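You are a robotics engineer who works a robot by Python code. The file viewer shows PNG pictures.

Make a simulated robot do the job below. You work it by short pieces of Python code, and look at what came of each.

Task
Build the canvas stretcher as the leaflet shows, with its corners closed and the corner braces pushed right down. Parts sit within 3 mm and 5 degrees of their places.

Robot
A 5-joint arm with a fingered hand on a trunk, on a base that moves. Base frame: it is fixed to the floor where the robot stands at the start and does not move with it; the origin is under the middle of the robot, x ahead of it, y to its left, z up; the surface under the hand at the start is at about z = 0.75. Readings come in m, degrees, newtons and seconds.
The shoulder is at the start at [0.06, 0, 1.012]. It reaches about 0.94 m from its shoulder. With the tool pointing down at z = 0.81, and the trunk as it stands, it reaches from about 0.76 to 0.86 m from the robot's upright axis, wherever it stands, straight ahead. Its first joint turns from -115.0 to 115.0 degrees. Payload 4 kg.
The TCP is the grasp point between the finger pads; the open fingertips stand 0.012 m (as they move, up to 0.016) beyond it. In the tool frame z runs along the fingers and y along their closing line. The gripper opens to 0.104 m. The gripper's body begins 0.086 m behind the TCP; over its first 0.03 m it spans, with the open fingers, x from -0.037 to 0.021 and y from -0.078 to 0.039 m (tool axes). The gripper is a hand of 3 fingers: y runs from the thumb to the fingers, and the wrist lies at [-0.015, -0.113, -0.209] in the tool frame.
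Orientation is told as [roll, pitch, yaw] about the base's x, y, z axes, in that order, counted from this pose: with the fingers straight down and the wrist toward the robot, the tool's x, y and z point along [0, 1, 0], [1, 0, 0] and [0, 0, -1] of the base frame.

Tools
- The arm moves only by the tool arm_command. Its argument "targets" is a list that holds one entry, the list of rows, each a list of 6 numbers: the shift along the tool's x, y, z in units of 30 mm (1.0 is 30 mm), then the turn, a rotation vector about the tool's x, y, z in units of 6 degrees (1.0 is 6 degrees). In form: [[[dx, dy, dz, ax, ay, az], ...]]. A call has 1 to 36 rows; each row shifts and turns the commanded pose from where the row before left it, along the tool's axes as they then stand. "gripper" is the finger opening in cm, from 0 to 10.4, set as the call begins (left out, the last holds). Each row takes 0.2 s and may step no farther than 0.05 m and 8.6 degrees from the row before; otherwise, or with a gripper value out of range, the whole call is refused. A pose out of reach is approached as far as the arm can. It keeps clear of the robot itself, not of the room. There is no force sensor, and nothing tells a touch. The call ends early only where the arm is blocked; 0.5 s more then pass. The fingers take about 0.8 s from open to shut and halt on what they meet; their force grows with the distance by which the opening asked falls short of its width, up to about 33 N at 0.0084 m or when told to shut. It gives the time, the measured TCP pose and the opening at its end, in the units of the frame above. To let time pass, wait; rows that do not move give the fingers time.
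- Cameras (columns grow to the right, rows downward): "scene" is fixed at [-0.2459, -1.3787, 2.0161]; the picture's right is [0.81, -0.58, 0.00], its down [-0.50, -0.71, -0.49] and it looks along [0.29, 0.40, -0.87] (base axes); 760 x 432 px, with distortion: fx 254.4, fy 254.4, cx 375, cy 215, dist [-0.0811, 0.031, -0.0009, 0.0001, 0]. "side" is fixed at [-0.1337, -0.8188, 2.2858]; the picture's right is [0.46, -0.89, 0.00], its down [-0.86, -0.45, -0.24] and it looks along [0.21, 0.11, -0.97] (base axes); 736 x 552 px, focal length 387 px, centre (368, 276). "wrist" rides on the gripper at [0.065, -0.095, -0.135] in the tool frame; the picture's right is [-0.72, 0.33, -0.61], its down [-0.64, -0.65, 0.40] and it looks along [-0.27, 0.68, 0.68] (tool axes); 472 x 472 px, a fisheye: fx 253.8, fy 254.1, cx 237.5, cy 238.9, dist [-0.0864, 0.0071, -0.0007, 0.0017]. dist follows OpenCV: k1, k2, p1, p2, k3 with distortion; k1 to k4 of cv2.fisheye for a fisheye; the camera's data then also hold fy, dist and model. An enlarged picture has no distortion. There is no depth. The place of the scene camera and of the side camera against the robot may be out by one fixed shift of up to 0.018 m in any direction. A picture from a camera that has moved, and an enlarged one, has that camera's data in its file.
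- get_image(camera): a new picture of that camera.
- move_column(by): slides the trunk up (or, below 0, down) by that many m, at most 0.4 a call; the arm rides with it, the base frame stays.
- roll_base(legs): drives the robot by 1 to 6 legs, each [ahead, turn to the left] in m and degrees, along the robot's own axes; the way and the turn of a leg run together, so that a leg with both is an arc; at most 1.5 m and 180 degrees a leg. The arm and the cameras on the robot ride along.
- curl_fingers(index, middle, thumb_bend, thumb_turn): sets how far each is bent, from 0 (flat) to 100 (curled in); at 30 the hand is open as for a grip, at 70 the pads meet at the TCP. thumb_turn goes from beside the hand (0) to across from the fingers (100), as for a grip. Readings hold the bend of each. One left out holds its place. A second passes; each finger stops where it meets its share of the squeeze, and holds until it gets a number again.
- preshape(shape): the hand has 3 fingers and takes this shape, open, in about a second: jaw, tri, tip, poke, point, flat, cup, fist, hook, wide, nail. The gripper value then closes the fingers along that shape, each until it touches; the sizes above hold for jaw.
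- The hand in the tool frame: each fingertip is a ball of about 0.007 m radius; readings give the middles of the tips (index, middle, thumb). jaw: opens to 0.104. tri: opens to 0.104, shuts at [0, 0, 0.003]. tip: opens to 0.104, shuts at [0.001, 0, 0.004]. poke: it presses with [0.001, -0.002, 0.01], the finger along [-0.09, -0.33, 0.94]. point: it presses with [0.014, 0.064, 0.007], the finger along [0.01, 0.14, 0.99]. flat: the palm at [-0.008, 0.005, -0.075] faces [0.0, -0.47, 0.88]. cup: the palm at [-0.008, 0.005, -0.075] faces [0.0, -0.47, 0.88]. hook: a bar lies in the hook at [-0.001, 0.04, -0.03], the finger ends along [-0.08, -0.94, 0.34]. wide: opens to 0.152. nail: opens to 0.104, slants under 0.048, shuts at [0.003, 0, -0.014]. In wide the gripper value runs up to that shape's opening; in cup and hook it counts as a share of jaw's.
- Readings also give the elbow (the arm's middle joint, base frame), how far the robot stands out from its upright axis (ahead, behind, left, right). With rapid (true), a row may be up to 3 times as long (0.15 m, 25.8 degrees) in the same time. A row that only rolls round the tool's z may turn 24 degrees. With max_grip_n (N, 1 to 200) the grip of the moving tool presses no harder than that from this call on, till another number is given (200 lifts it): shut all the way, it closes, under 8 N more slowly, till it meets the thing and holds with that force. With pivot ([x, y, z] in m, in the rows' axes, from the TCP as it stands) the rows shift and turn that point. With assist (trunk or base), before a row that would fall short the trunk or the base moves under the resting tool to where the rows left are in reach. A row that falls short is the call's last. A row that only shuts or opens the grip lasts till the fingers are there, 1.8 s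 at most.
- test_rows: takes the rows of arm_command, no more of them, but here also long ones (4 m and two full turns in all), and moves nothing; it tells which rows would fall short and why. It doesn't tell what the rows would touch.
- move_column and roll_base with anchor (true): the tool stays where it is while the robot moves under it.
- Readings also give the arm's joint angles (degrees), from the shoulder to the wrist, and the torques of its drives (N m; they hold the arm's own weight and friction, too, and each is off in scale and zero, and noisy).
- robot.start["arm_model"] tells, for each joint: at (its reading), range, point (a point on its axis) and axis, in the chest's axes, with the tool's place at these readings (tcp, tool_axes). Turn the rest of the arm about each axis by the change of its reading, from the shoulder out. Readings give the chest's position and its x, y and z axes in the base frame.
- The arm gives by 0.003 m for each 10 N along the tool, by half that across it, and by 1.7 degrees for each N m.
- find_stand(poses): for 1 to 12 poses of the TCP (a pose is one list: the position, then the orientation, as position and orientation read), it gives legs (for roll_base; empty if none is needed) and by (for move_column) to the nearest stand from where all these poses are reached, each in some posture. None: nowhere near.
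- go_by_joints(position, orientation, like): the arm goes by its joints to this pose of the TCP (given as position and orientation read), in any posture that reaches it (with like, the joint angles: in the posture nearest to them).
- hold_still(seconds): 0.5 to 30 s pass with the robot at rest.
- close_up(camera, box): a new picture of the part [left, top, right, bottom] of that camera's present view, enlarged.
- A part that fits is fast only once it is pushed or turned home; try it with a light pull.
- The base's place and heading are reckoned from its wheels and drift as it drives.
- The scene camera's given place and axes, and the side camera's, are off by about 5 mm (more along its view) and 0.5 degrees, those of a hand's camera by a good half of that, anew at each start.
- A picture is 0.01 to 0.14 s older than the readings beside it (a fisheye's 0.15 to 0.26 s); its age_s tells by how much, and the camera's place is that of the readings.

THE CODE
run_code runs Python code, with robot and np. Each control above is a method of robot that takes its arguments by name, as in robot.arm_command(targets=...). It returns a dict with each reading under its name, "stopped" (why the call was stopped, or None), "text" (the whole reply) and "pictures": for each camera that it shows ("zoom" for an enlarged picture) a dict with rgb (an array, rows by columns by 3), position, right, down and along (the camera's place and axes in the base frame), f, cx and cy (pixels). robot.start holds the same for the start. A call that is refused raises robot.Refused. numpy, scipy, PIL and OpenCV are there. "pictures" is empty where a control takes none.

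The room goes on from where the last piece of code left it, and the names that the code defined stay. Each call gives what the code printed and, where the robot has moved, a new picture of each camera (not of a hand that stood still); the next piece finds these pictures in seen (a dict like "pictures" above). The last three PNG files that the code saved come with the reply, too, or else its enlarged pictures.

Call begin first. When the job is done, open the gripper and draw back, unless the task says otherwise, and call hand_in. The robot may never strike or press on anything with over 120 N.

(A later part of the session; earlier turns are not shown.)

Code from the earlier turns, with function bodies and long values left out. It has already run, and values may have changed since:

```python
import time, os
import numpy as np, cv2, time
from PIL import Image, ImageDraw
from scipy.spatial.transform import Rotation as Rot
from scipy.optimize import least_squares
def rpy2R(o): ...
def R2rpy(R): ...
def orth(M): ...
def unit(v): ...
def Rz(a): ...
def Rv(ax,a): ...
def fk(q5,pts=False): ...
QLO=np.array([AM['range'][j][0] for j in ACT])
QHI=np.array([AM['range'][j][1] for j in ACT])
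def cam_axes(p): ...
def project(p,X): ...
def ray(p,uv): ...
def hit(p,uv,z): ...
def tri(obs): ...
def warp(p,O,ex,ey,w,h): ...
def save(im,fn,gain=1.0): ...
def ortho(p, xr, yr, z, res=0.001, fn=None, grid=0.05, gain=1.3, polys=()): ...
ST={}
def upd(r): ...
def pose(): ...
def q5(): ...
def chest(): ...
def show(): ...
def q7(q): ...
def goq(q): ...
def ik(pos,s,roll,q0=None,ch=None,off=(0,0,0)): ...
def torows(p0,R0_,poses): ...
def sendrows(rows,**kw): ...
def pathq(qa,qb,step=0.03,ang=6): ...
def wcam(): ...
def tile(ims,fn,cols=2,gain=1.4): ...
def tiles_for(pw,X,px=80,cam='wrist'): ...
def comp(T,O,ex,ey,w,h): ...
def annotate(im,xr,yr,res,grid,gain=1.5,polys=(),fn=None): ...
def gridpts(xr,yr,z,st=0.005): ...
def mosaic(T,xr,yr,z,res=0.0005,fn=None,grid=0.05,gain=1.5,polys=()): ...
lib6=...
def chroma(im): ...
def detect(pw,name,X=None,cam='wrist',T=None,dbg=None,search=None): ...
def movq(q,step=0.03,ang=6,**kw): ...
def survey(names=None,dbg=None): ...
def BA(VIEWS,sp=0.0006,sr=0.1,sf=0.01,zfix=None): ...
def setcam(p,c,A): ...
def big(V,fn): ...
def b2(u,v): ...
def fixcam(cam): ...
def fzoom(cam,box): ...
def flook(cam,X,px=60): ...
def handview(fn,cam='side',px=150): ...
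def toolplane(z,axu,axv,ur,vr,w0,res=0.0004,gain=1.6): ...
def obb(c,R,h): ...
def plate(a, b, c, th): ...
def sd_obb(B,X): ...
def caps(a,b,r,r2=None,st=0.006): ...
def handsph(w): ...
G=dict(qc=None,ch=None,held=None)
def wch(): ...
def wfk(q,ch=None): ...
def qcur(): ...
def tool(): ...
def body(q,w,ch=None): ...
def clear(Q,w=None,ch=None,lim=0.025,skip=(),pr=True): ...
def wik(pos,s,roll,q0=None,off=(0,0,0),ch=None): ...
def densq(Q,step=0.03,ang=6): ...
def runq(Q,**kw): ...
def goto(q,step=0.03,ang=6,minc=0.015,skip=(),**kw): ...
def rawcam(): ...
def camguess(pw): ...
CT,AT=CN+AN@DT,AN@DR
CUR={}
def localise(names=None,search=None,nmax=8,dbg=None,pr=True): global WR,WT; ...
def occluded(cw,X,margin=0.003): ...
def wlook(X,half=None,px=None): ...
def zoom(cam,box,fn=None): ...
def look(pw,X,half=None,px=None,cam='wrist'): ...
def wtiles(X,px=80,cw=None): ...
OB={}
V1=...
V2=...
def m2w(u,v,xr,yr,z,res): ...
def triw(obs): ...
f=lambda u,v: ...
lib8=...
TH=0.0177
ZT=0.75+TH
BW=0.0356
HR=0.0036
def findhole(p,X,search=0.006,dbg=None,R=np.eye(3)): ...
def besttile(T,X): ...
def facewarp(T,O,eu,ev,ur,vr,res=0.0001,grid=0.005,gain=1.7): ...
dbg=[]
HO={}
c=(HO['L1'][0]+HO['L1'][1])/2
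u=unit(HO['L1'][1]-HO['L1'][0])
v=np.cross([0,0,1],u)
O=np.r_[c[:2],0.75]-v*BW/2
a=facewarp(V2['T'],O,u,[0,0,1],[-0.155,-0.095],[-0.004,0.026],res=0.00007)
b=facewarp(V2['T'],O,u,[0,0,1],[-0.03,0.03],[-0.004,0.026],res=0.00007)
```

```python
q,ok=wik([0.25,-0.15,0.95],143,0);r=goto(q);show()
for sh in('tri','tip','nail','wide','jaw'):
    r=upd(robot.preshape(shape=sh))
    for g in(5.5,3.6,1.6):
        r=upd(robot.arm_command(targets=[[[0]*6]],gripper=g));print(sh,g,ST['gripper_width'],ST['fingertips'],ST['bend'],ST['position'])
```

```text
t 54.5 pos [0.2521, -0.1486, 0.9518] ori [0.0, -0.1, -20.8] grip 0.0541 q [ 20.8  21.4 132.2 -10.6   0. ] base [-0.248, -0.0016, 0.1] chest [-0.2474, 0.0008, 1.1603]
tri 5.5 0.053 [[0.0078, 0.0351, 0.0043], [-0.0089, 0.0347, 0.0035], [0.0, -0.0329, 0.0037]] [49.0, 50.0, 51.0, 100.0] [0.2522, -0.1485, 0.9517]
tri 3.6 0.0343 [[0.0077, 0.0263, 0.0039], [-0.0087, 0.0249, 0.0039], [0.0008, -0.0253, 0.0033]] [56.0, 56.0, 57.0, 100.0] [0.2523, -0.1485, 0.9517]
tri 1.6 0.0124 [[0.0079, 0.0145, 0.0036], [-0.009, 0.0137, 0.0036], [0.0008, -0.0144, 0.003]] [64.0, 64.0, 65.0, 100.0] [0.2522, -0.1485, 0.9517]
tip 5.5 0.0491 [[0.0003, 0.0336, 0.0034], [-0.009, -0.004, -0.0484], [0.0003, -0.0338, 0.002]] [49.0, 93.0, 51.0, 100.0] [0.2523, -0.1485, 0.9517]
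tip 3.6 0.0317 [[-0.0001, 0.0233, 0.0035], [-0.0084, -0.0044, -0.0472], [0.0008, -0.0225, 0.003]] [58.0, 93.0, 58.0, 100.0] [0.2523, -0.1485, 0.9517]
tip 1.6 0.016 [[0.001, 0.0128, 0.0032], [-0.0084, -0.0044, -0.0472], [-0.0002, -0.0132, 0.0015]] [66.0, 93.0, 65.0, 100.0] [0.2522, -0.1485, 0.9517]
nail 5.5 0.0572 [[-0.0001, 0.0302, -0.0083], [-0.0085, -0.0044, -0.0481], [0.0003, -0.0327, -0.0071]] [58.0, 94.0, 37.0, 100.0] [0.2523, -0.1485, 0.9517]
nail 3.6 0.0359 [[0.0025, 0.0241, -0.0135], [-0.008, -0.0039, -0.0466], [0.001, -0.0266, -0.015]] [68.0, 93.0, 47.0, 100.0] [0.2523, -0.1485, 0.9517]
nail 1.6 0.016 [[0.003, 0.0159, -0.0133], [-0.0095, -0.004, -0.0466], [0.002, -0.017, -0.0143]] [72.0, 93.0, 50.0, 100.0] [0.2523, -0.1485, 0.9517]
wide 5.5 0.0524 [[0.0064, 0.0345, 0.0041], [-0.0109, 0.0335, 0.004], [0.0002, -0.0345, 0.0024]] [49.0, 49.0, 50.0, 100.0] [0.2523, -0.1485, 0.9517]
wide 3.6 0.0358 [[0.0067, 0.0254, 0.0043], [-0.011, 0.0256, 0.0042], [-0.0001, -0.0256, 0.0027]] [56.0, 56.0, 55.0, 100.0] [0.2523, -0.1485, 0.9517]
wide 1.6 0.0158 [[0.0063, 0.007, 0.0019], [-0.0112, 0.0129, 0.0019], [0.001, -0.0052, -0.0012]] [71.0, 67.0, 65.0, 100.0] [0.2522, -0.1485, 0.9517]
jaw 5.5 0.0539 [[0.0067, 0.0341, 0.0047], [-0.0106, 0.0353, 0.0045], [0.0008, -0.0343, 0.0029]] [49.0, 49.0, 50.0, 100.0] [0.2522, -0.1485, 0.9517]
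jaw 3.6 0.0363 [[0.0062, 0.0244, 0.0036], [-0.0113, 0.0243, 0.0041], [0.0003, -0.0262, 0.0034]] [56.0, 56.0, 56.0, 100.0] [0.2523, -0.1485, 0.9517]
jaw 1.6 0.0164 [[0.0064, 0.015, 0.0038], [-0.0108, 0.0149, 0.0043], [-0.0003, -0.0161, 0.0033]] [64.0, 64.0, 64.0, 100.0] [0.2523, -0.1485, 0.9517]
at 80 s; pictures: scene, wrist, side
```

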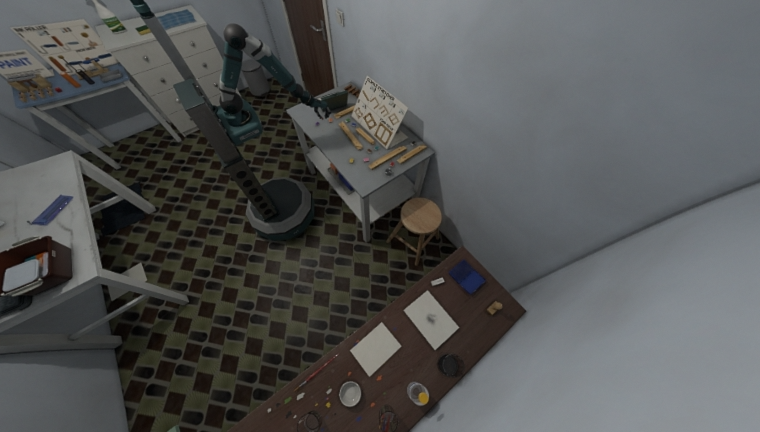

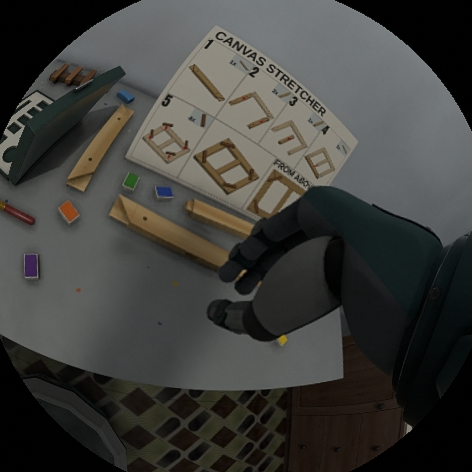

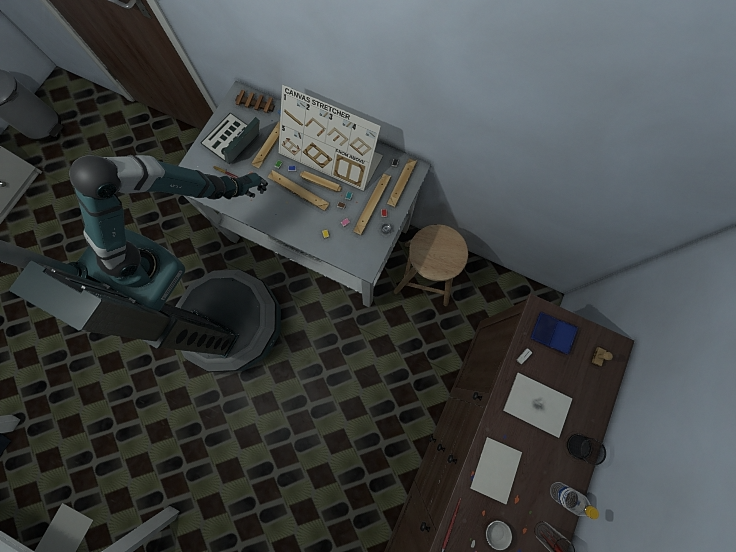

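```python
lib9=r'''
def hv(a): return np.array([np.cos(np.radians(a)),np.sin(np.radians(a)),0.])
def ang(v): return float(np.degrees(np.arctan2(v[1],v[0])))
def wrap(a): return (a+180)%360-180
UP=np.array([0,0,1.]);AX=unit([0,0.6018,0.7986]);WP=np.array([-0.0151,-0.1134,-0.2093])
def graspR(c,tau,gam=0):
    cv=hv(c);b=hv(c-90);g=np.radians(gam);t=np.radians(tau)
    y=np.cos(g)*cv-np.sin(g)*UP;d=-np.cos(g)*UP-np.sin(g)*cv;z=np.cos(t)*d+np.sin(t)*b
    return np.c_[np.cross(y,z),y,z]
def stand(p,R,d,heading):
    W=p+R@WP;a=R@AX;a=unit([a[0],a[1],0]);sh=W-d*a;return np.r_[(sh-0.06*hv(heading))[:2],heading]
def chof(b,z): return (np.array([b[0],b[1],z]),Rz(b[2]))
def ikax(pos,at,aw,off=(0,0,0),q0=None,ch=None):
    ch=ch or wch();q0=qcur() if q0 is None else q0;off=np.array(off,float);at=unit(at);aw=unit(aw)
    def f(q):
        p,R=wfk(q,ch);return np.r_[(p+R@off-pos)*10,R@at-aw,(q-q0)*1e-7]
    o=least_squares(f,np.clip(q0,QLO+.01,QHI-.01),bounds=(QLO,QHI),x_scale=10,xtol=1e-12,ftol=1e-12,gtol=1e-12)
    return o.x,np.linalg.norm(o.fun)<1e-3
def ikfull(p,R,ch=None):
    ch=ch or wch();c,C=ch;best=None
    W=C.T@(p+R@WP-c);q1=-np.degrees(np.arctan2(W[1],W[0]-0.06))
    for ro in(-120,-50,0,50,120):
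        def f(q):
            pp,RR=wfk(q,ch);return np.r_[(pp-p)*10,Rot.from_matrix(RR@R.T).as_rotvec()]
        o=least_squares(f,np.clip([q1,50,70,10,ro],QLO+1,QHI-1),bounds=(QLO,QHI),x_scale=10)
        if best is None or o.cost<best.cost: best=o
    return best.x,float(np.linalg.norm(best.fun))
def basepose():
    c,C=wch();return np.array([c[0],c[1],ang(C[:,0])])
def tips(p,R,w=0.0356):
    h=w/2+0.007;return p+np.array([[.0063,h,.004],[-.011,h,.004],[.0003,-h,.003]])@R.T
def grasp_p(Xc,R,zlow=0.7577,w=0.0356):
    # TCP so that the tips straddle Xc and the lowest tip's middle is at zlow
    t=tips(np.zeros(3),R,w);m=(t[:2].mean(0)+t[2])/2
    return np.r_[np.array(Xc[:2])-m[:2],zlow-t[:,2].min()]
def lineq(pts,at,aw,off=(0,0,0),q0=None,step=0.01,ch=None):
    q=qcur() if q0 is None else np.array(q0,float);Q=[q];p,R=wfk(q,ch);a=p+R@np.array(off,float);a0=R@unit(at)
    for k,b in enumerate(pts):
        b=np.array(b,float);n=max(1,int(np.ceil(np.linalg.norm(b-a)/step)))
        if k==0: n=max(n,int(np.ceil(np.degrees(np.arccos(np.clip(a0@unit(aw),-1,1)))/3)))
        for t in np.linspace(0,1,n+1)[1:]:
            q,ok=ikax(a+(b-a)*t,at,a0+(unit(aw)-a0)*t if k==0 else aw,off,q,ch)
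            if not ok: raise Exception('unreachable %s %s'%(a+(b-a)*t,q))
            Q.append(q)
        a=b
    return np.array(Q)
FLOOR=dict(legR=obb([0.217,-0.637,0],Rz(1.8),[.023,.023,1]),legL=obb([0.188,0.295,0],Rz(1.8),[.023,.023,1]),legLb=obb([0.72,0.31,0],Rz(1.8),[.023,.023,1]),
  st1=obb([0.365,-0.757,0],np.eye(3),[.025,.018,1]),st2=obb([0.43,-1.05,0],np.eye(3),[.025,.018,1]),dresser=obb([-0.6,-1.55,0],Rz(1.8),[1.03,.255,1]),
  wall=obb([0.885,0,0],Rz(1.8),[0.1,3,1]),white=obb([-0.2,1.9,0],Rz(1.8),[.6,.25,1]),bin=obb([0.6,1.55,0],np.eye(3),[.18,.18,1]),desk=obb([-1.6,0.3,0],np.eye(3),[.4,.7,1]),
  under=obb([0.53,-0.17,0],Rz(1.8),[0.24,0.46,1]))
def legpath(b,legs):
    b=np.array(b,float);out=[b.copy()]
    for d,a in legs:
        n=int(max(abs(d)/0.02,abs(a)/4))+1
        for i in range(n):
            b[:2]+=hv(b[2]+a/n/2)[:2]*d/n;b[2]+=a/n;out.append(b.copy())
    return np.array(out)
def legs_to(b1,b0=None,back=None):
    b0=basepose() if b0 is None else np.array(b0,float);d=np.array(b1[:2])-b0[:2];L=np.linalg.norm(d)
    if L<0.002: return [[0,wrap(b1[2]-b0[2])]]
    opts=[]
    for s in(1,-1):
        h=ang(d*s);a1=wrap(h-b0[2]);a2=wrap(b1[2]-h);opts.append((abs(a1)+abs(a2),[[0,a1],[s*L,0],[0,a2]]))
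    legs=opts[int(back)][1] if back is not None else min(opts)[1]
    return [[float(a),float(b)] for a,b in legs if abs(a)>1e-3 or abs(b)>0.05]
def checklegs(legs,q=None,b0=None,lim=0.05):
    P=legpath(basepose() if b0 is None else b0,legs);z=wch()[0][2];q=qcur() if q is None else q
    fl={n:round(float(sd_obb(B,np.c_[P[:,:2],np.zeros(len(P))]).min()),3) for n,B in FLOOR.items()}
    best={}
    for k,b in enumerate(P):
        for d,n,part,_ in clear([q],ch=chof(b,z),lim=lim,pr=False):
            if (n,part) not in best or d<best[(n,part)][0]: best[(n,part)]=(d,k)
    L=sorted((v[0],)+k+(v[1],) for k,v in best.items())
    print('end',P[-1],'floor',{k:v for k,v in fl.items() if v<0.42},'arm',L[:8]);return min(fl.values()),(L[0][0] if L else 99)
def drive(legs,minfl=0.30,minc=12):
    f,a=checklegs(legs)
    if f<minfl or a<minc: raise Exception('too close')
    r=upd(robot.roll_base(legs=legs));G['ch']=None;G['qc']=None;print('base',basepose());return r
def column(z):
    r=upd(robot.move_column(by=float(z-wch()[0][2])));G['ch']=None;G['qc']=None;return r
LH,SH,CH=0.1496,0.1195,0.0839
def setpart(n,c,va):
    # c centre, va = angle of the outer normal
    PARTS[n]=(np.array([c[0],c[1],0.75]),float(va))
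    OB[n]=obb([c[0],c[1],0.75+TH/2],Rz(va-90),[dict(L=LH,S=SH,C=CH+.012)[n[0]],BW/2 if n[0]!='C' else 0.016,TH/2])
def holes(n,P=None):
    c,va=P or PARTS[n];h=0.0941 if n[0]=='L' else 0.064;u=hv(va-90);return [c-u*h+UP*TH,c+u*h+UP*TH]
def partsph(n,P=None):
    c,va=P or PARTS[n];L=dict(L=LH,S=SH,C=CH+.012)[n[0]];u=hv(va-90);v=hv(va)
    return np.array([np.r_[c+u*a+v*b+UP*z,0.0005] for a in np.linspace(-L,L,int(2*L/0.008)) for b in(-BW/2,0,BW/2) for z in(0.0005,TH-0.0005)])
'''
open('lib9.py','w').write(lib9);exec(lib9)
PARTS={}
for n,va in dict(L1=0,SL=90,SR=-90,L2=-90).items():
    a,b=HO[n];u=unit(b-a);v=np.cross(UP,u);v=v*np.sign(v@hv(va));setpart(n,(a+b)/2,ang(v));print(n,PARTS[n])
for tau,gam in[(35,3),(38,3),(40,3),(42,2)]:
    R=graspR(PARTS['SL'][1],tau,gam);p=grasp_p([0.503,0.0173],R)
    b=stand(p,R,0.675,0);ch=chof(b,1.0);q,e=ikfull(p,R,ch)
    print(tau,gam,'radial',ang(R@AX),'tips z',tips(p,R)[:,2]-0.75,'base',b,'leg',sd_obb(FLOOR['legR'],np.r_[b[:2],0]),q,e)
    clear([q],w=0.052,ch=ch)
```

```text
L1 (array([ 0.3963, -0.2065,  0.75  ]), -4.622429877214443)
SL (array([0.5292, 0.0174, 0.75  ]), 90.1852210350638)
SR (array([ 0.6376, -0.587 ,  0.75  ]), -87.41403733905648)
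L2 (array([ 0.4901, -0.5192,  0.75  ]), -88.29561181489247)
35 3 radial 51.238843791804776 tips z [0.0077 0.0176 0.0146] base [-0.0898 -0.6131  0.    ] leg 0.28308617217988974 [-51.2408  73.3097  40.6949  19.2165 -51.8148] 4.112675485979841e-05
clear: [(0.9, 'table', 'index', 0), (3.9, 'lid', 'middle', 0), (7.2, 'table', 'thumb', 0), (7.9, 'SL', 'index', 0), (8.2, 'SL', 'thumb', 0), (8.5, 'SL', 'middle', 0), (11.0, 'table', 'middle', 0), (14.9, 'leafbase', 'thumb', 0), (14.9, 'lid', 'palm', 0), (16.7, 'leaflet', 'thumb', 0), (17.8, 'lid', 'index', 0)]
38 3 radial 49.30737933319893 tips z [0.0077 0.0183 0.0148] base [-0.1167 -0.5989  0.    ] leg 0.3103782149600254 [-49.3091  73.9439  40.4007  16.9537 -54.9198] 4.517489293347626e-05
clear: [(0.8, 'table', 'index', 0), (4.4, 'lid', 'middle', 0), (7.4, 'table', 'thumb', 0), (7.9, 'SL', 'index', 0), (8.2, 'SL', 'thumb', 0), (8.5, 'SL', 'middle', 0), (11.7, 'table', 'middle', 0), (15.0, 'leafbase', 'thumb', 0), (16.6, 'lid', 'palm', 0), (16.8, 'leaflet', 'thumb', 0), (18.6, 'lid', 'index', 0)]
40 3 radial 48.127542137834794 tips z [0.0077 0.0188 0.0149] base [-0.1332 -0.59    0.    ] leg 0.3274373327517852 [-48.1292  74.4081  40.1685  15.399  -56.8921] 4.775023217259724e-05
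clear: [(0.8, 'table', 'index', 0), (4.8, 'lid', 'middle', 0), (7.6, 'table', 'thumb', 0), (7.9, 'SL', 'index', 0), (8.2, 'SL', 'thumb', 0), (8.6, 'SL', 'middle', 0), (12.1, 'table', 'middle', 0), (15.1, 'leafbase', 'thumb', 0), (16.8, 'leaflet', 'thumb', 0), (17.8, 'lid', 'palm', 0), (19.2, 'lid', 'index', 0)]
42 2 radial 47.56560776178041 tips z [0.0077 0.0193 0.0142] base [-0.144  -0.5888  0.    ] leg 0.338321170841795 [-47.5672  75.1738  39.7564  12.9605 -57.925 ] 4.9149663472284464e-05
clear: [(1.0, 'table', 'index', 0), (5.5, 'lid', 'middle', 0), (6.7, 'table', 'thumb', 0), (8.0, 'SL', 'index', 0), (8.2, 'SL', 'thumb', 0), (8.5, 'SL', 'middle', 0), (12.7, 'table', 'middle', 0), (14.7, 'leafbase', 'thumb', 0), (16.5, 'leaflet', 'thumb', 0), (19.9, 'lid', 'index', 0), (20.4, 'lid', 'palm', 0)]
at 80 s; pictures: none, as the robot has not moved
```

```python
R=graspR(PARTS['SL'][1],38,3);p=grasp_p([0.49,0.0173],R);b=stand(p,R,0.67,0);print(b)
legs=legs_to(b);print(legs)
r=drive(legs);show()
```

```text
[-0.1264 -0.5951  0.    ]
[[0.0, -78.24798064123902], [0.6084806606914956, 0.0], [0.0, 78.2298459916367]]
end [-0.1264 -0.5951  0.    ] floor {'legR': 0.32} arm []
base [-0.1194 -0.5849  0.0451]
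t 89.9 pos [0.3825, -0.7325, 0.9518] ori [-0.2, 0.0, -20.1] grip 0.0164 q [ 20.7  21.5 132.1 -10.6  -0.4] base [-0.1158, -0.585, 0.3] chest [-0.1168, -0.5849, 1.1612]
at 90 s; pictures: scene, wrist, side
```

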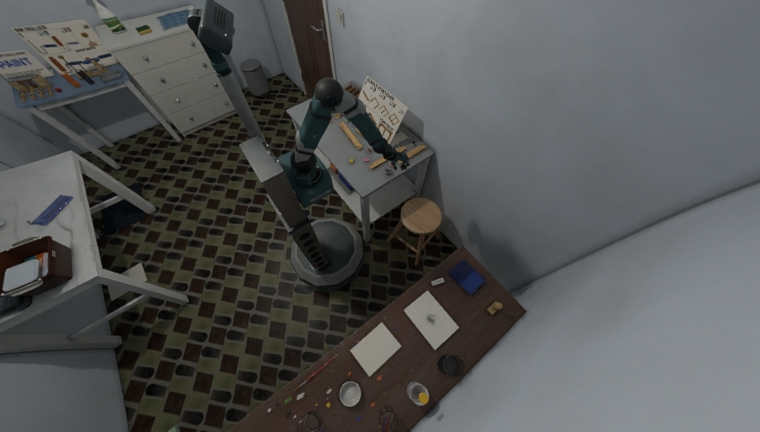

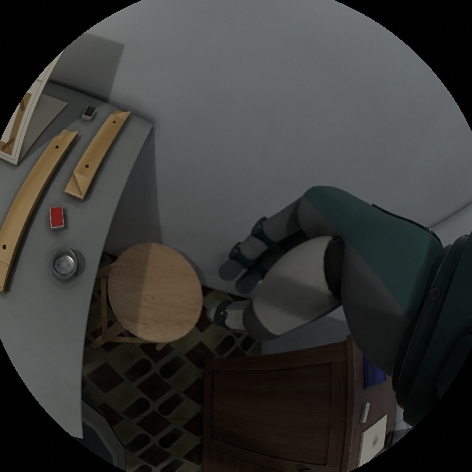

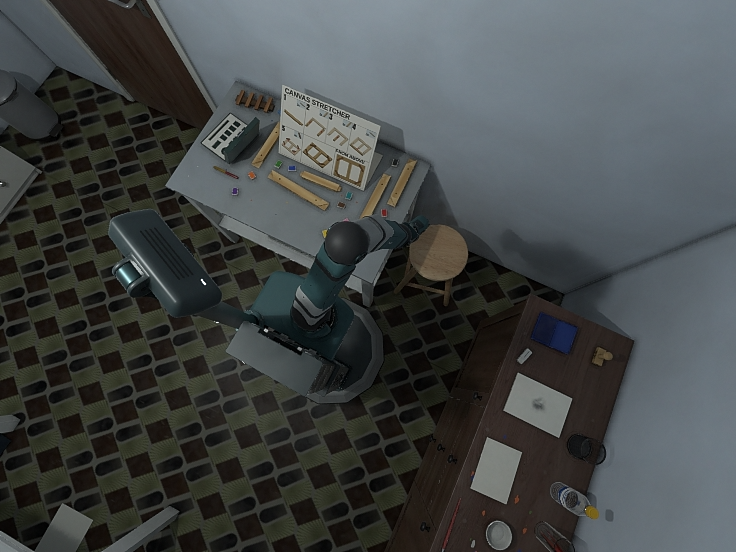

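```python
q,ok=wik([0.30,-0.2,1.08],143,-20);print(q,ok)
r=goto(q,gripper=5.0)
column(1.02);show()
cw=localise(search=0.025)
print(basepose())
```

```text
[-46.699   13.3737 115.153   14.4733 -20.    ] True
t 97.0 pos [0.3011, -0.1998, 0.9397] ori [-11.9, 1.8, 62.9] grip 0.0496 q [-46.7  13.3 115.2  14.6 -20.1] base [-0.1157, -0.585, 0.3] chest [-0.1169, -0.5848, 1.0214]
LOCALISE: too few []
tool [ 0.3007 -0.2013  0.9388] [-11.95   1.79  62.67] model tilt err [-0.02 -0.02  0.01]
[-0.1184 -0.5857  0.0332]
at 97 s; pictures: scene, wrist, side, 396_zoom.png, 397_zoom.png, 398_zoom.png
```

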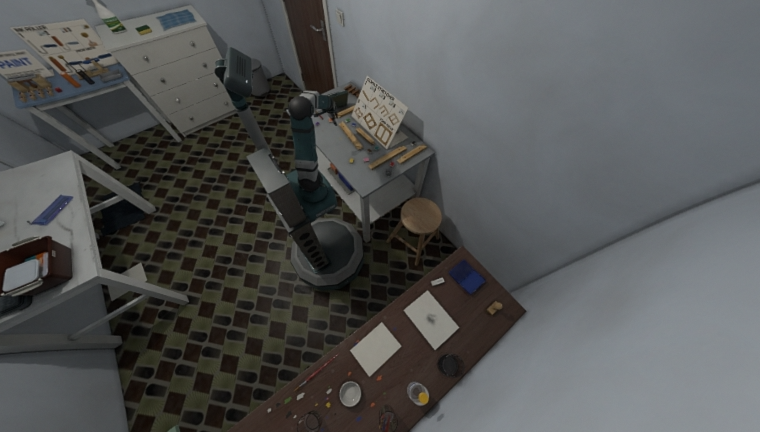

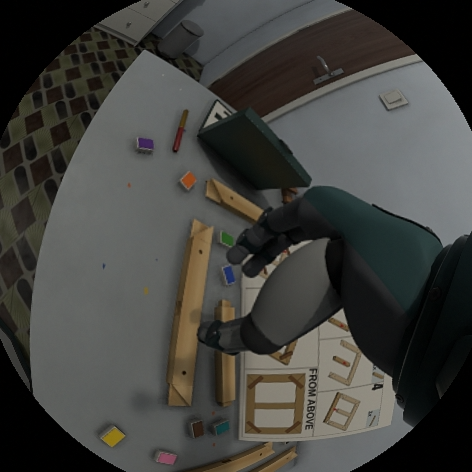

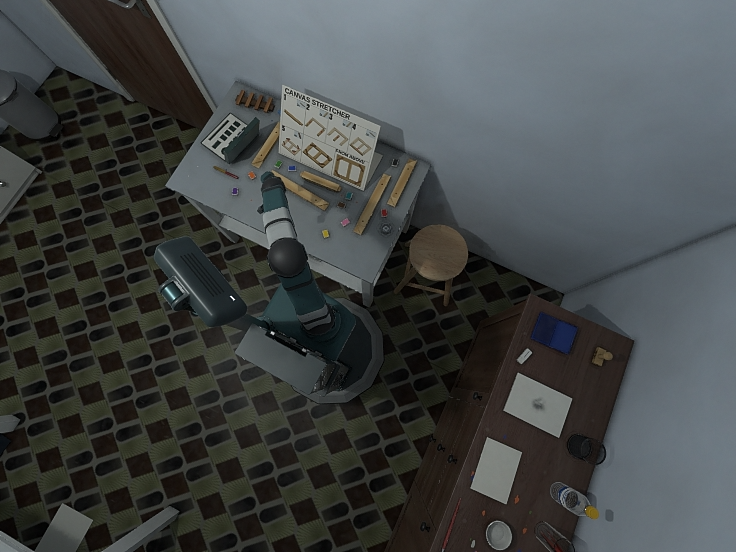

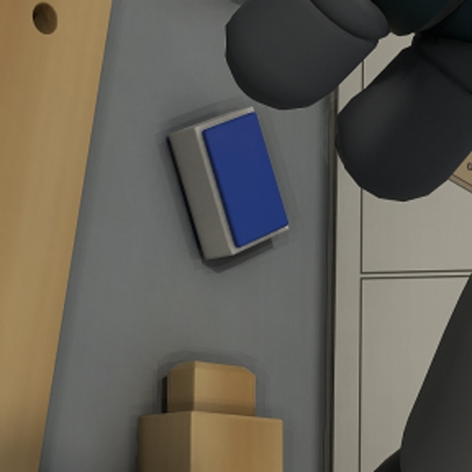

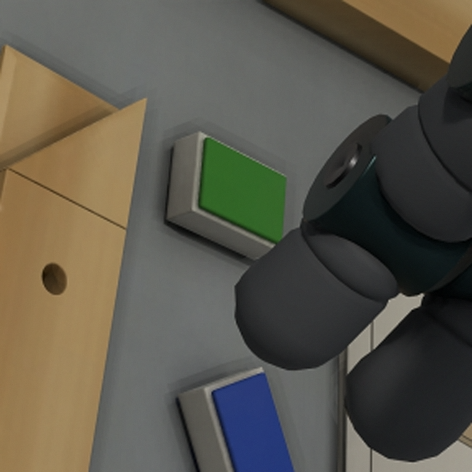

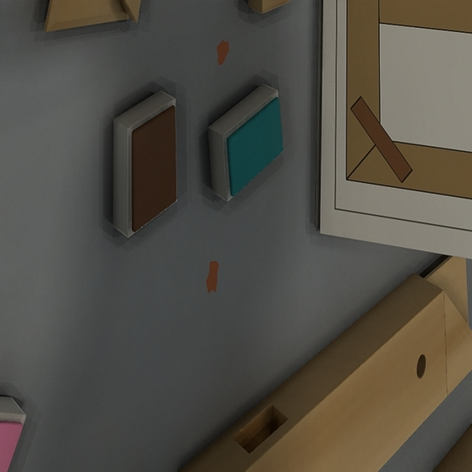

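```python
lib6=lib6.replace("top=np.percentile(a[near],60 if kind=='pan' else 99.6)","top=np.sort(a[near])[-int((80e-6 if kind=='pan' else 0.8e-6)/res**2)]")
open('lib6.py','w').write(lib6);exec(lib6)
dbg=[];cw=localise(search=0.025,dbg=dbg);print(basepose());tile(dbg,'a.png',cols=6)
```

```text
loc shift mm [ -1.2 -12.1   0.1] deg [ 0.09  0.08 -0.17] {'yellow': 0.09, 'purple': 0.03, 'pink': 0.12, 'brown': 0.03, 'orange': 0.02, 'blue': 0.06, 'so1': 0.03, 'green': 0.04}
tool [ 0.2995 -0.2135  0.9387] [-11.84   1.75  62.5 ] model tilt err [0.07 0.05 0.01]
[-0.1208 -0.5968 -0.1313]
at 98 s; pictures: scene, wrist, side, a.png
```

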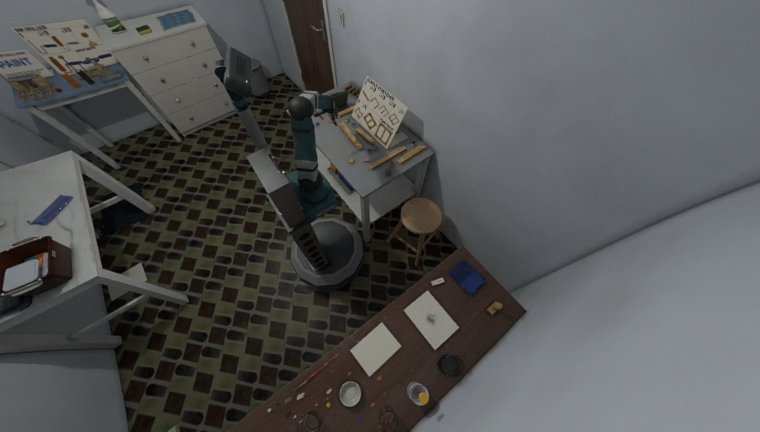

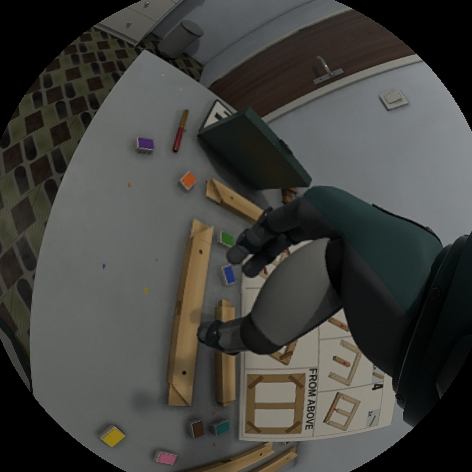

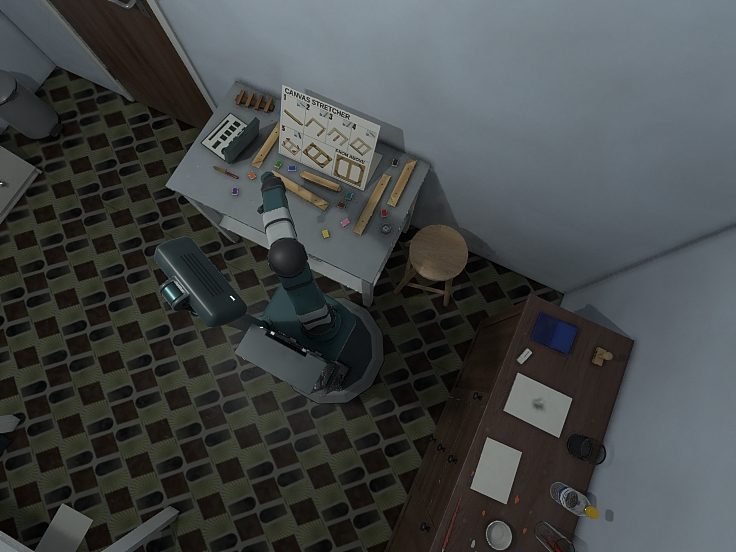

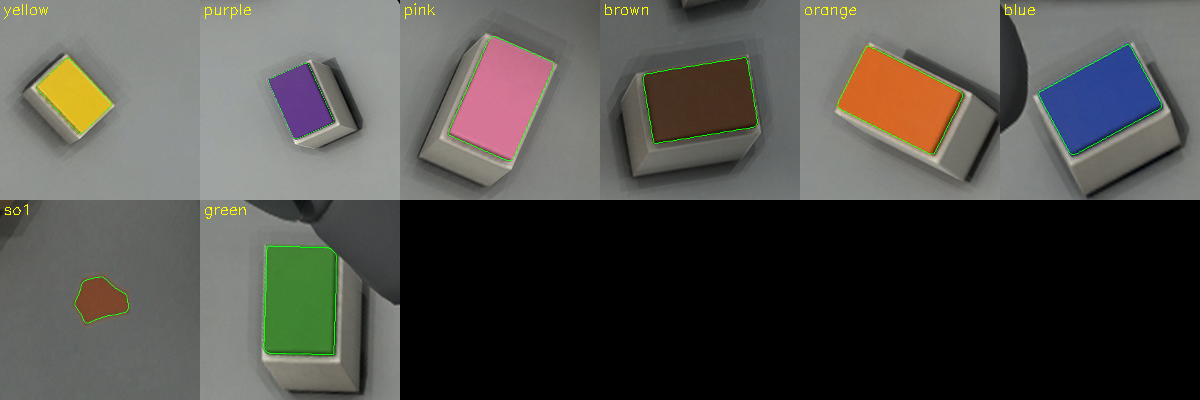

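```python
def drawobb(p,im,B,col=(0,255,0)):
    c,R,h=B;V=np.array([[i,j,k] for i in(-1,1) for j in(-1,1) for k in(-1,1)])
    for a in range(8):
        for b in range(a):
            if np.abs(V[a]-V[b]).sum()==2:
                P=c+((V[a]+(V[b]-V[a])*np.linspace(0,1,20)[:,None])*h)@R.T
                P=P[(P-p['position'])@p['along']>0.01]
                if len(P)>1: cv2.polylines(im,[np.clip(project(p,P)*16,-1e5,1e5).astype(np.int32)],False,col,1,cv2.LINE_AA,4)
z=wlook([0.46,0.07,0.82],px=150);im=np.clip(z['rgb']*2.5,0,255).astype(np.uint8);drawobb(z,im,OB['lid']);drawobb(z,im,OB['SL']);save(cv2.resize(im,None,fx=1.6,fy=1.6),'a.png')
YW=graspR(PARTS['SL'][1],38,3)[:,1]
def plan_grasp(Xc,YW,zlow=0.7577,q0=None,w=0.0356):
    q=qcur() if q0 is None else q0;R=wfk(q)[1]
    for i in range(4):
        p=grasp_p(Xc,R,zlow,w);q,ok=ikax(p,[0,1,0],YW,q0=q);R=wfk(q)[1]
    print('grasp',p,q,ok,'tips z',(tips(p,R,w)[:,2]-0.75)*1000,'tau',np.degrees(np.arcsin(-R[2,0])))
    return p,R,q
pg,Rg,qg=plan_grasp([0.49,0.0173],YW,q0=np.array([-49,74,40,17,-55.]))
pre=pg+[-0.06,-0.03,0.05]
qp,ok=ikax(pre,[0,1,0],YW,q0=qg);print(qp,ok)
Q1=densq([qcur(),qp]);clear(Q1,w=0.05,lim=0.04)
Q2=lineq([pg+[-0.035,-0.002,0.023],pg+[0,-0.002,0]],[0,1,0],YW,q0=qp);clear(Q2,w=0.05)
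```

```text
grasp [0.4871 0.0174 0.766 ] [-49.7966  74.2241  43.139   14.2919 -54.3407] True tips z [ 7.7    18.2025 14.7313] tau 37.378906445510985
[-51.6476  56.2616  69.2276   7.9667 -51.3862] True
clear: [(25.9, 'lid', 'middle', 10), (33.3, 'SL', 'index', 10), (39.7, 'lid', 'index', 10)]
clear: [(0.9, 'table', 'index', 10), (5.0, 'SL', 'index', 10), (5.6, 'SL', 'middle', 10), (5.8, 'lid', 'middle', 5), (7.3, 'table', 'thumb', 10), (9.1, 'SL', 'thumb', 10), (11.6, 'table', 'middle', 10), (16.1, 'lid', 'palm', 5), (19.6, 'lid', 'index', 5), (23.1, 'leafbase', 'thumb', 10), (24.5, 'leaflet', 'thumb', 10)]
at 98 s; pictures: a.png
```

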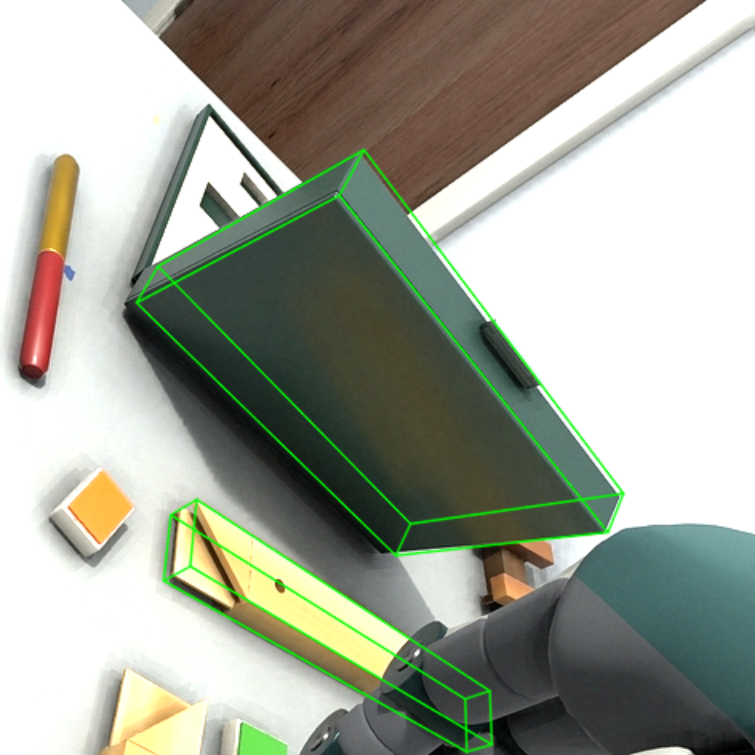

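```python
r=runq(Q1);show()
cw=localise();print('aim',pre)
```

```text
t 100.6 pos [0.4281, 0.0009, 0.8169] ori [-34.6, 2.7, 90.2] grip 0.0496 q [-51.5  55.8  70.    7.5 -51.2] base [-0.1158, -0.585, 0.3] chest [-0.1169, -0.5847, 1.0213]
loc shift mm [ 0.5  0.1 -0.1] deg [-0.06 -0.02 -0.12] {'sr': 0.01, 'orange': 0.05, 'purple': 0.06, 'green': 0.02, 'blue': 0.02, 'sb3': 0.05}
tool [ 0.4275 -0.0139  0.8175] [-34.61   2.65  89.87] model tilt err [ 0.36  0.   -0.19]
aim [ 0.4271 -0.0126  0.816 ]
at 101 s; pictures: scene, wrist, side, 418_zoom.png, 419_zoom.png, 420_zoom.png
```

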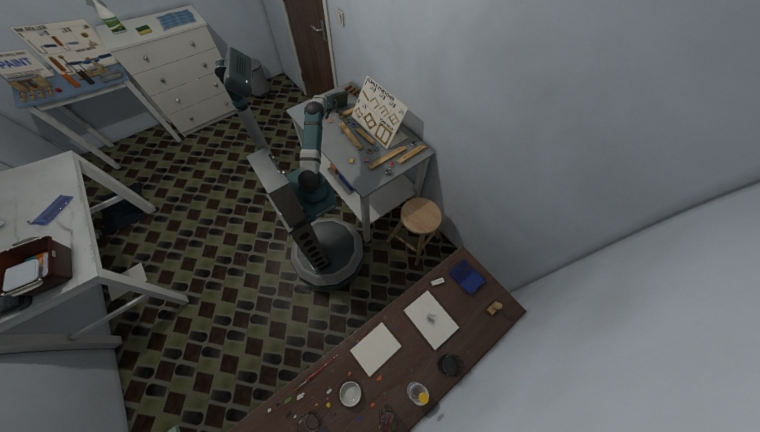

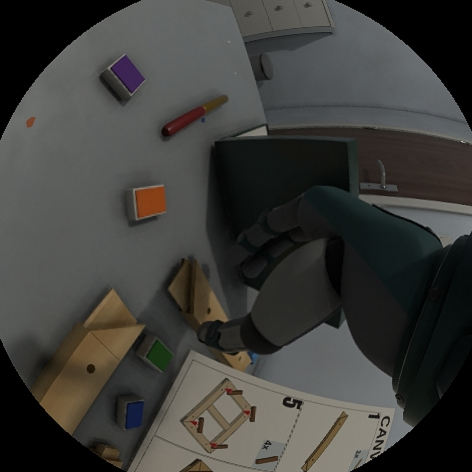

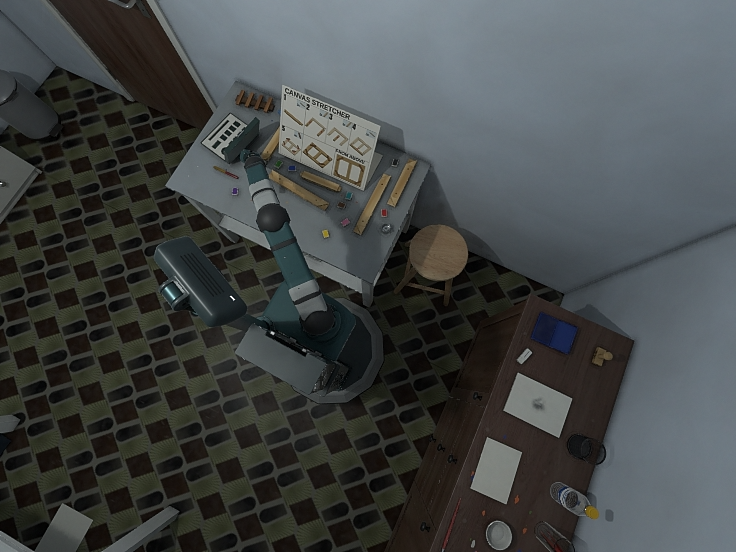

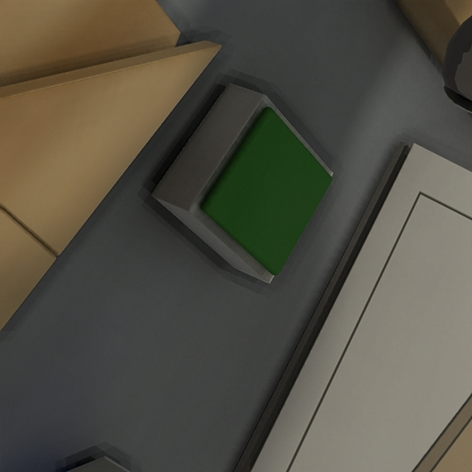

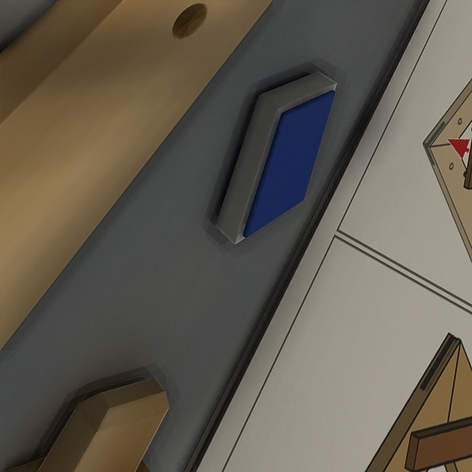

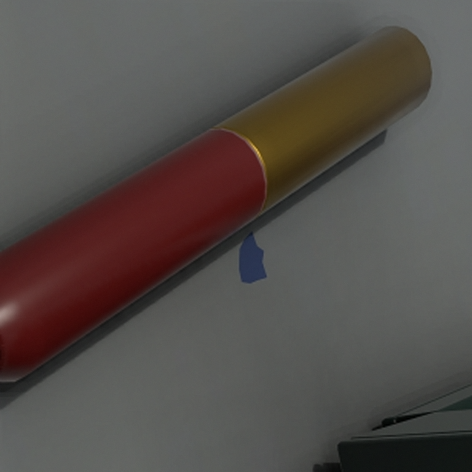

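```python
def view(fn='a.png',names=(),px=200,X=None,gain=2.0,sc=1.6,extra=()):
    p,R=CUR['p'],CUR['R'];z=wlook(p if X is None else X,px=px);im=np.clip(z['rgb']*gain,0,255).astype(np.uint8)
    for n in names: drawobb(z,im,OB[n])
    for B in extra: drawobb(z,im,B,(255,0,255))
    for t in ST['fingertips']:
        u,v=project(z,p+R@np.array(t))[0];cv2.circle(im,(int(u),int(v)),2,(255,0,0),-1)
    im=cv2.resize(im,None,fx=sc,fy=sc,interpolation=cv2.INTER_CUBIC)
    if fn: save(im,fn)
    return im
def tipsnow(): return CUR['p']+np.array(ST['fingertips'])@CUR['R'].T
pg,Rg,qg=plan_grasp([0.49,0.0173],YW)
Q2=lineq([pg+[-0.06,-0.002,0.026],pg+[-0.05,-0.0015,0.008],pg+[0,-0.0015,0.003]],[0,1,0],YW,step=0.006);L=clear(Q2,w=0.05)
assert L[0][0]>3
r=runq(Q2);show();cw=localise();print('aim',pg+[0,-0.0015,0.003]);print(tipsnow());view(names=['SL'],px=170)
```

```text
grasp [0.487  0.0174 0.766 ] [-49.915   74.4926  42.965   13.9813 -54.6655] True tips z [ 7.7    18.2803 14.7548] tau 37.70365822504025
clear: [(3.9, 'table', 'index', 20), (5.5, 'SL', 'index', 20), (6.6, 'SL', 'middle', 20), (7.3, 'lid', 'middle', 20), (8.7, 'SL', 'thumb', 20), (10.4, 'table', 'thumb', 20), (14.7, 'table', 'middle', 20), (18.1, 'lid', 'palm', 7), (21.4, 'lid', 'index', 20), (24.4, 'leafbase', 'thumb', 20)]
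t 105.5 pos [0.487, 0.0331, 0.7672] ori [-37.9, 2.6, 90.6] grip 0.0496 q [-49.8  73.9  43.9  13.4 -54.4] base [-0.1157, -0.585, 0.3] chest [-0.1171, -0.5848, 1.0214]
loc shift mm [ 0.2  0.7 -1.2] deg [-0.01  0.    0.12] {'orange': 0.0, 'green': 0.0, 'sb3': 0.0}
tool [0.4874 0.0189 0.7671] [-37.92   2.49  90.24] model tilt err [ 0.5  -0.05 -0.26]
aim [0.487  0.0159 0.769 ]
[[ 0.4848  0.0506  0.7581]
 [ 0.4979  0.0516  0.7691]
 [ 0.4898 -0.0141  0.7663]]
at 106 s; pictures: scene, wrist, side, a.png
```

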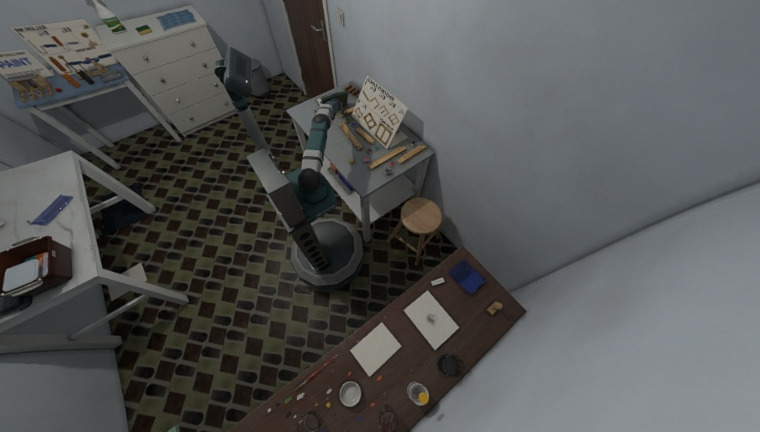

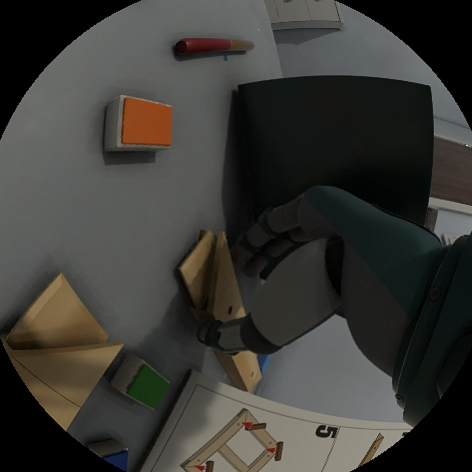

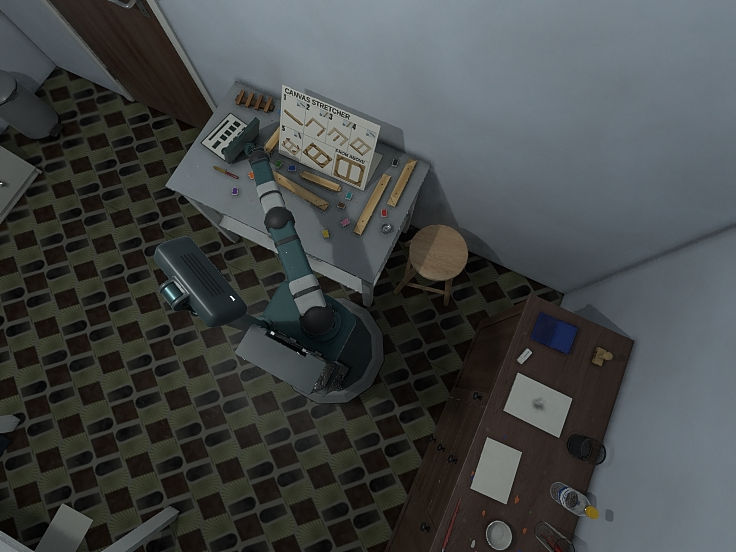

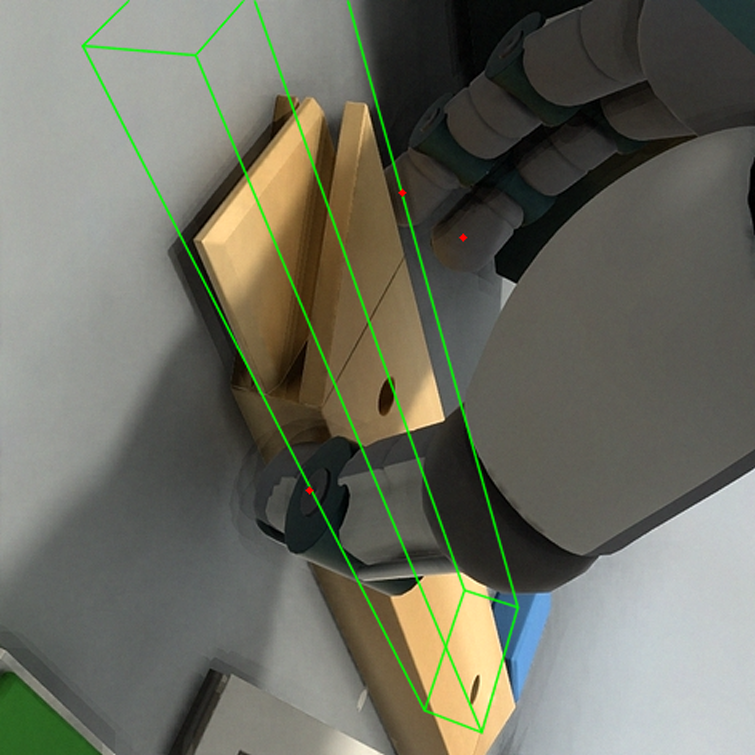

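```python
a=flook('side',[0.53,0.02,0.77],110);b=flook('scene',[0.5,0.02,0.77],80)
mosaic([a],[0.36,0.76],[-0.14,0.2],ZT,res=0.0005,fn='a.png',gain=1.8)
save(b['rgb'],'b.png',2)
T=wtiles(gridpts([0.42,0.68],[-0.03,0.06],ZT),px=90)
mosaic(T,[0.40,0.72],[-0.06,0.1],ZT,res=0.0004,fn='c.png',grid=0.02,gain=2)
print(ST['fingertips'],ST['bend'],ST['joint torques'])
```

```text
[[0.0066, 0.0321, 0.0046], [-0.0105, 0.0326, 0.0039], [-0.0004, -0.0329, 0.0032]] [51.0, 51.0, 51.0, 100.0] [-0.24, -21.67, 0.31, -5.57, 0.23, -0.54, 0.08]
at 106 s; pictures: a.png, b.png, c.png
```

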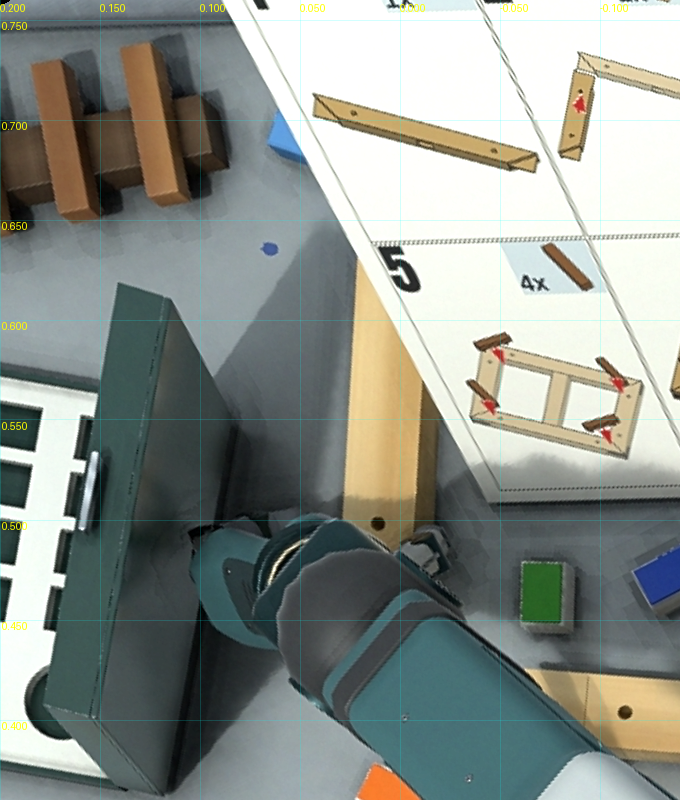

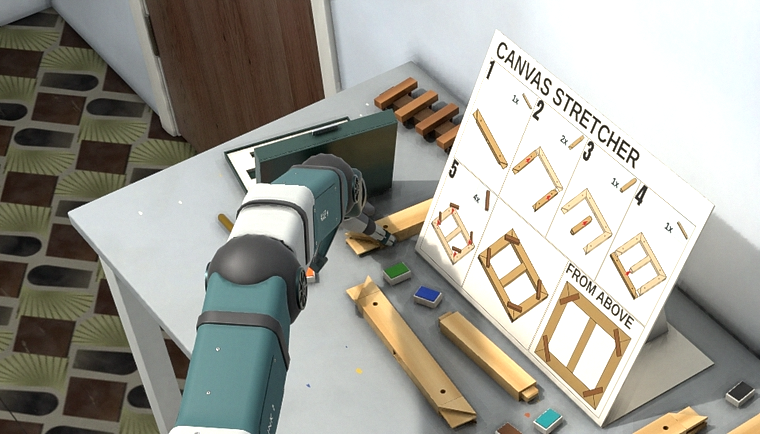

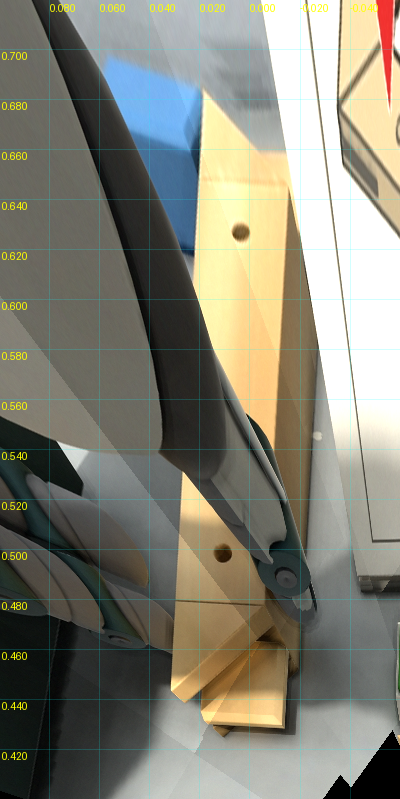

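```python
import glob
fs=sorted(glob.glob('*'),key=os.path.getmtime);print([f for f in fs if 'zoom' not in f][-30:])
print(np.array([wfk(q)[0] for q in Q2]));print(Q2[::3])
dbg=[]
for X in ([0.4985,0.011,ZT],[0.627,0.004,ZT]): print(findhole(wlook(X,px=60),X,dbg=dbg))
tile(dbg,'a.png')
```

```text
['now.json', 'printed.txt', 'lib.py', 'lib2.py', 'lib3.py', 'lib4.py', 'lib5.py', 'lib7.py', 'lib8.py', 'lib9.py', 'lib6.py', 'a.png', 'b.png', 'pics', 'c.png']
[[ 0.4278 -0.011   0.8156]
 [ 0.4278 -0.0068  0.8119]
 [ 0.4277 -0.0026  0.8083]
 [ 0.4276  0.0016  0.8047]
 [ 0.4276  0.0058  0.801 ]
 [ 0.4275  0.0099  0.7974]
 [ 0.4274  0.0141  0.7938]
 [ 0.4274  0.0183  0.7901]
 [ 0.4299  0.0184  0.7856]
 [ 0.4324  0.0186  0.7811]
 [ 0.4349  0.0187  0.7766]
 [ 0.4374  0.0188  0.7721]
 [ 0.4429  0.0188  0.7716]
 [ 0.4485  0.0188  0.771 ]
 [ 0.454   0.0188  0.7705]
 [ 0.4596  0.0188  0.7699]
 [ 0.4651  0.0189  0.7694]
 [ 0.4707  0.0189  0.7688]
 [ 0.4762  0.0189  0.7682]
 [ 0.4818  0.0189  0.7677]
 [ 0.4874  0.0189  0.7671]]
[[-51.6476  56.2616  69.2276   7.9667 -51.3862]
 [-52.2139  59.1919  65.211    9.4352 -50.7158]
 [-52.7671  62.2844  60.8279  11.0854 -50.071 ]
 [-52.6884  64.888   57.9332  11.2688 -50.262 ]
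 [-52.1339  67.1649  55.3091  11.1275 -51.1219]
 [-51.2598  69.4088  51.4967  11.8859 -52.497 ]
 [-50.4075  71.9023  47.2017  12.8461 -53.8633]]
{'X': array([0.4988, 0.011 , 0.7677]), 'score': 0.8229713439941406, 'r': np.float64(0.0035516609032076726), 'c': array([ 0.352 , -0.0713,  0.8366])}
{'X': array([0.6273, 0.0039, 0.7677]), 'score': 0.832917332649231, 'r': np.float64(0.0035899109452565236), 'c': array([ 0.352 , -0.0713,  0.8366])}
at 106 s; pictures: a.png
```

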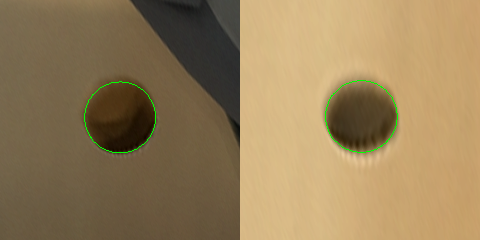

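```python
Rp=rpy2R([-34.61,2.65,89.87]);pp=np.array([0.4275,-0.0139,0.8175])
cp=setcam(CUR['cw'],pp+Rp@CT,Rp@AT)
print(project(cp,[[0.4097,0.035,ZT],[0.4097,-0.0005,0.757],[0.4652,0.0172,ZT],[0.443,0.032,ZT],[0.443,-0.004,0.757],[0.4988,0.011,ZT]]))
print(ST['text'])
```

```text
[[195.5427 225.6504]
 [164.665  252.7519]
 [207.0945 282.963 ]
 [206.2312 255.7383]
 [178.5293 282.8093]
 [215.2577 307.8112]]
clock: 106.0
position: [0.4869, 0.0331, 0.7671]
orientation: [-37.9, 2.6, 90.5]
gripper_width: 0.0496
shape: jaw
bend: [51.0, 51.0, 51.0, 100.0]
fingertips: [[0.0066, 0.0321, 0.0046], [-0.0105, 0.0326, 0.0039], [-0.0004, -0.0329, 0.0032]]
joint angles: [-49.8, 73.8, 0.0, 44.0, 0.0, 13.2, -54.4]
joint torques: [-0.24, -21.67, 0.31, -5.57, 0.23, -0.54, 0.08]
elbow: [0.1594, -0.3288, 1.0791]
trunk travel left (down, up): [-0.532, 0.458]
robot x, y, heading: [-0.1157, -0.585, 0.3]
stands out: [0.629, 0.286, 0.684, 0.326]
chest position: [-0.117, -0.5848, 1.0213]
chest axes: [[1.0, 0.0029, 0.0001], [-0.0029, 1.0, -0.0001], [-0.0001, 0.0001, 1.0]]
at 106 s; pictures: none, as the robot has not moved
```

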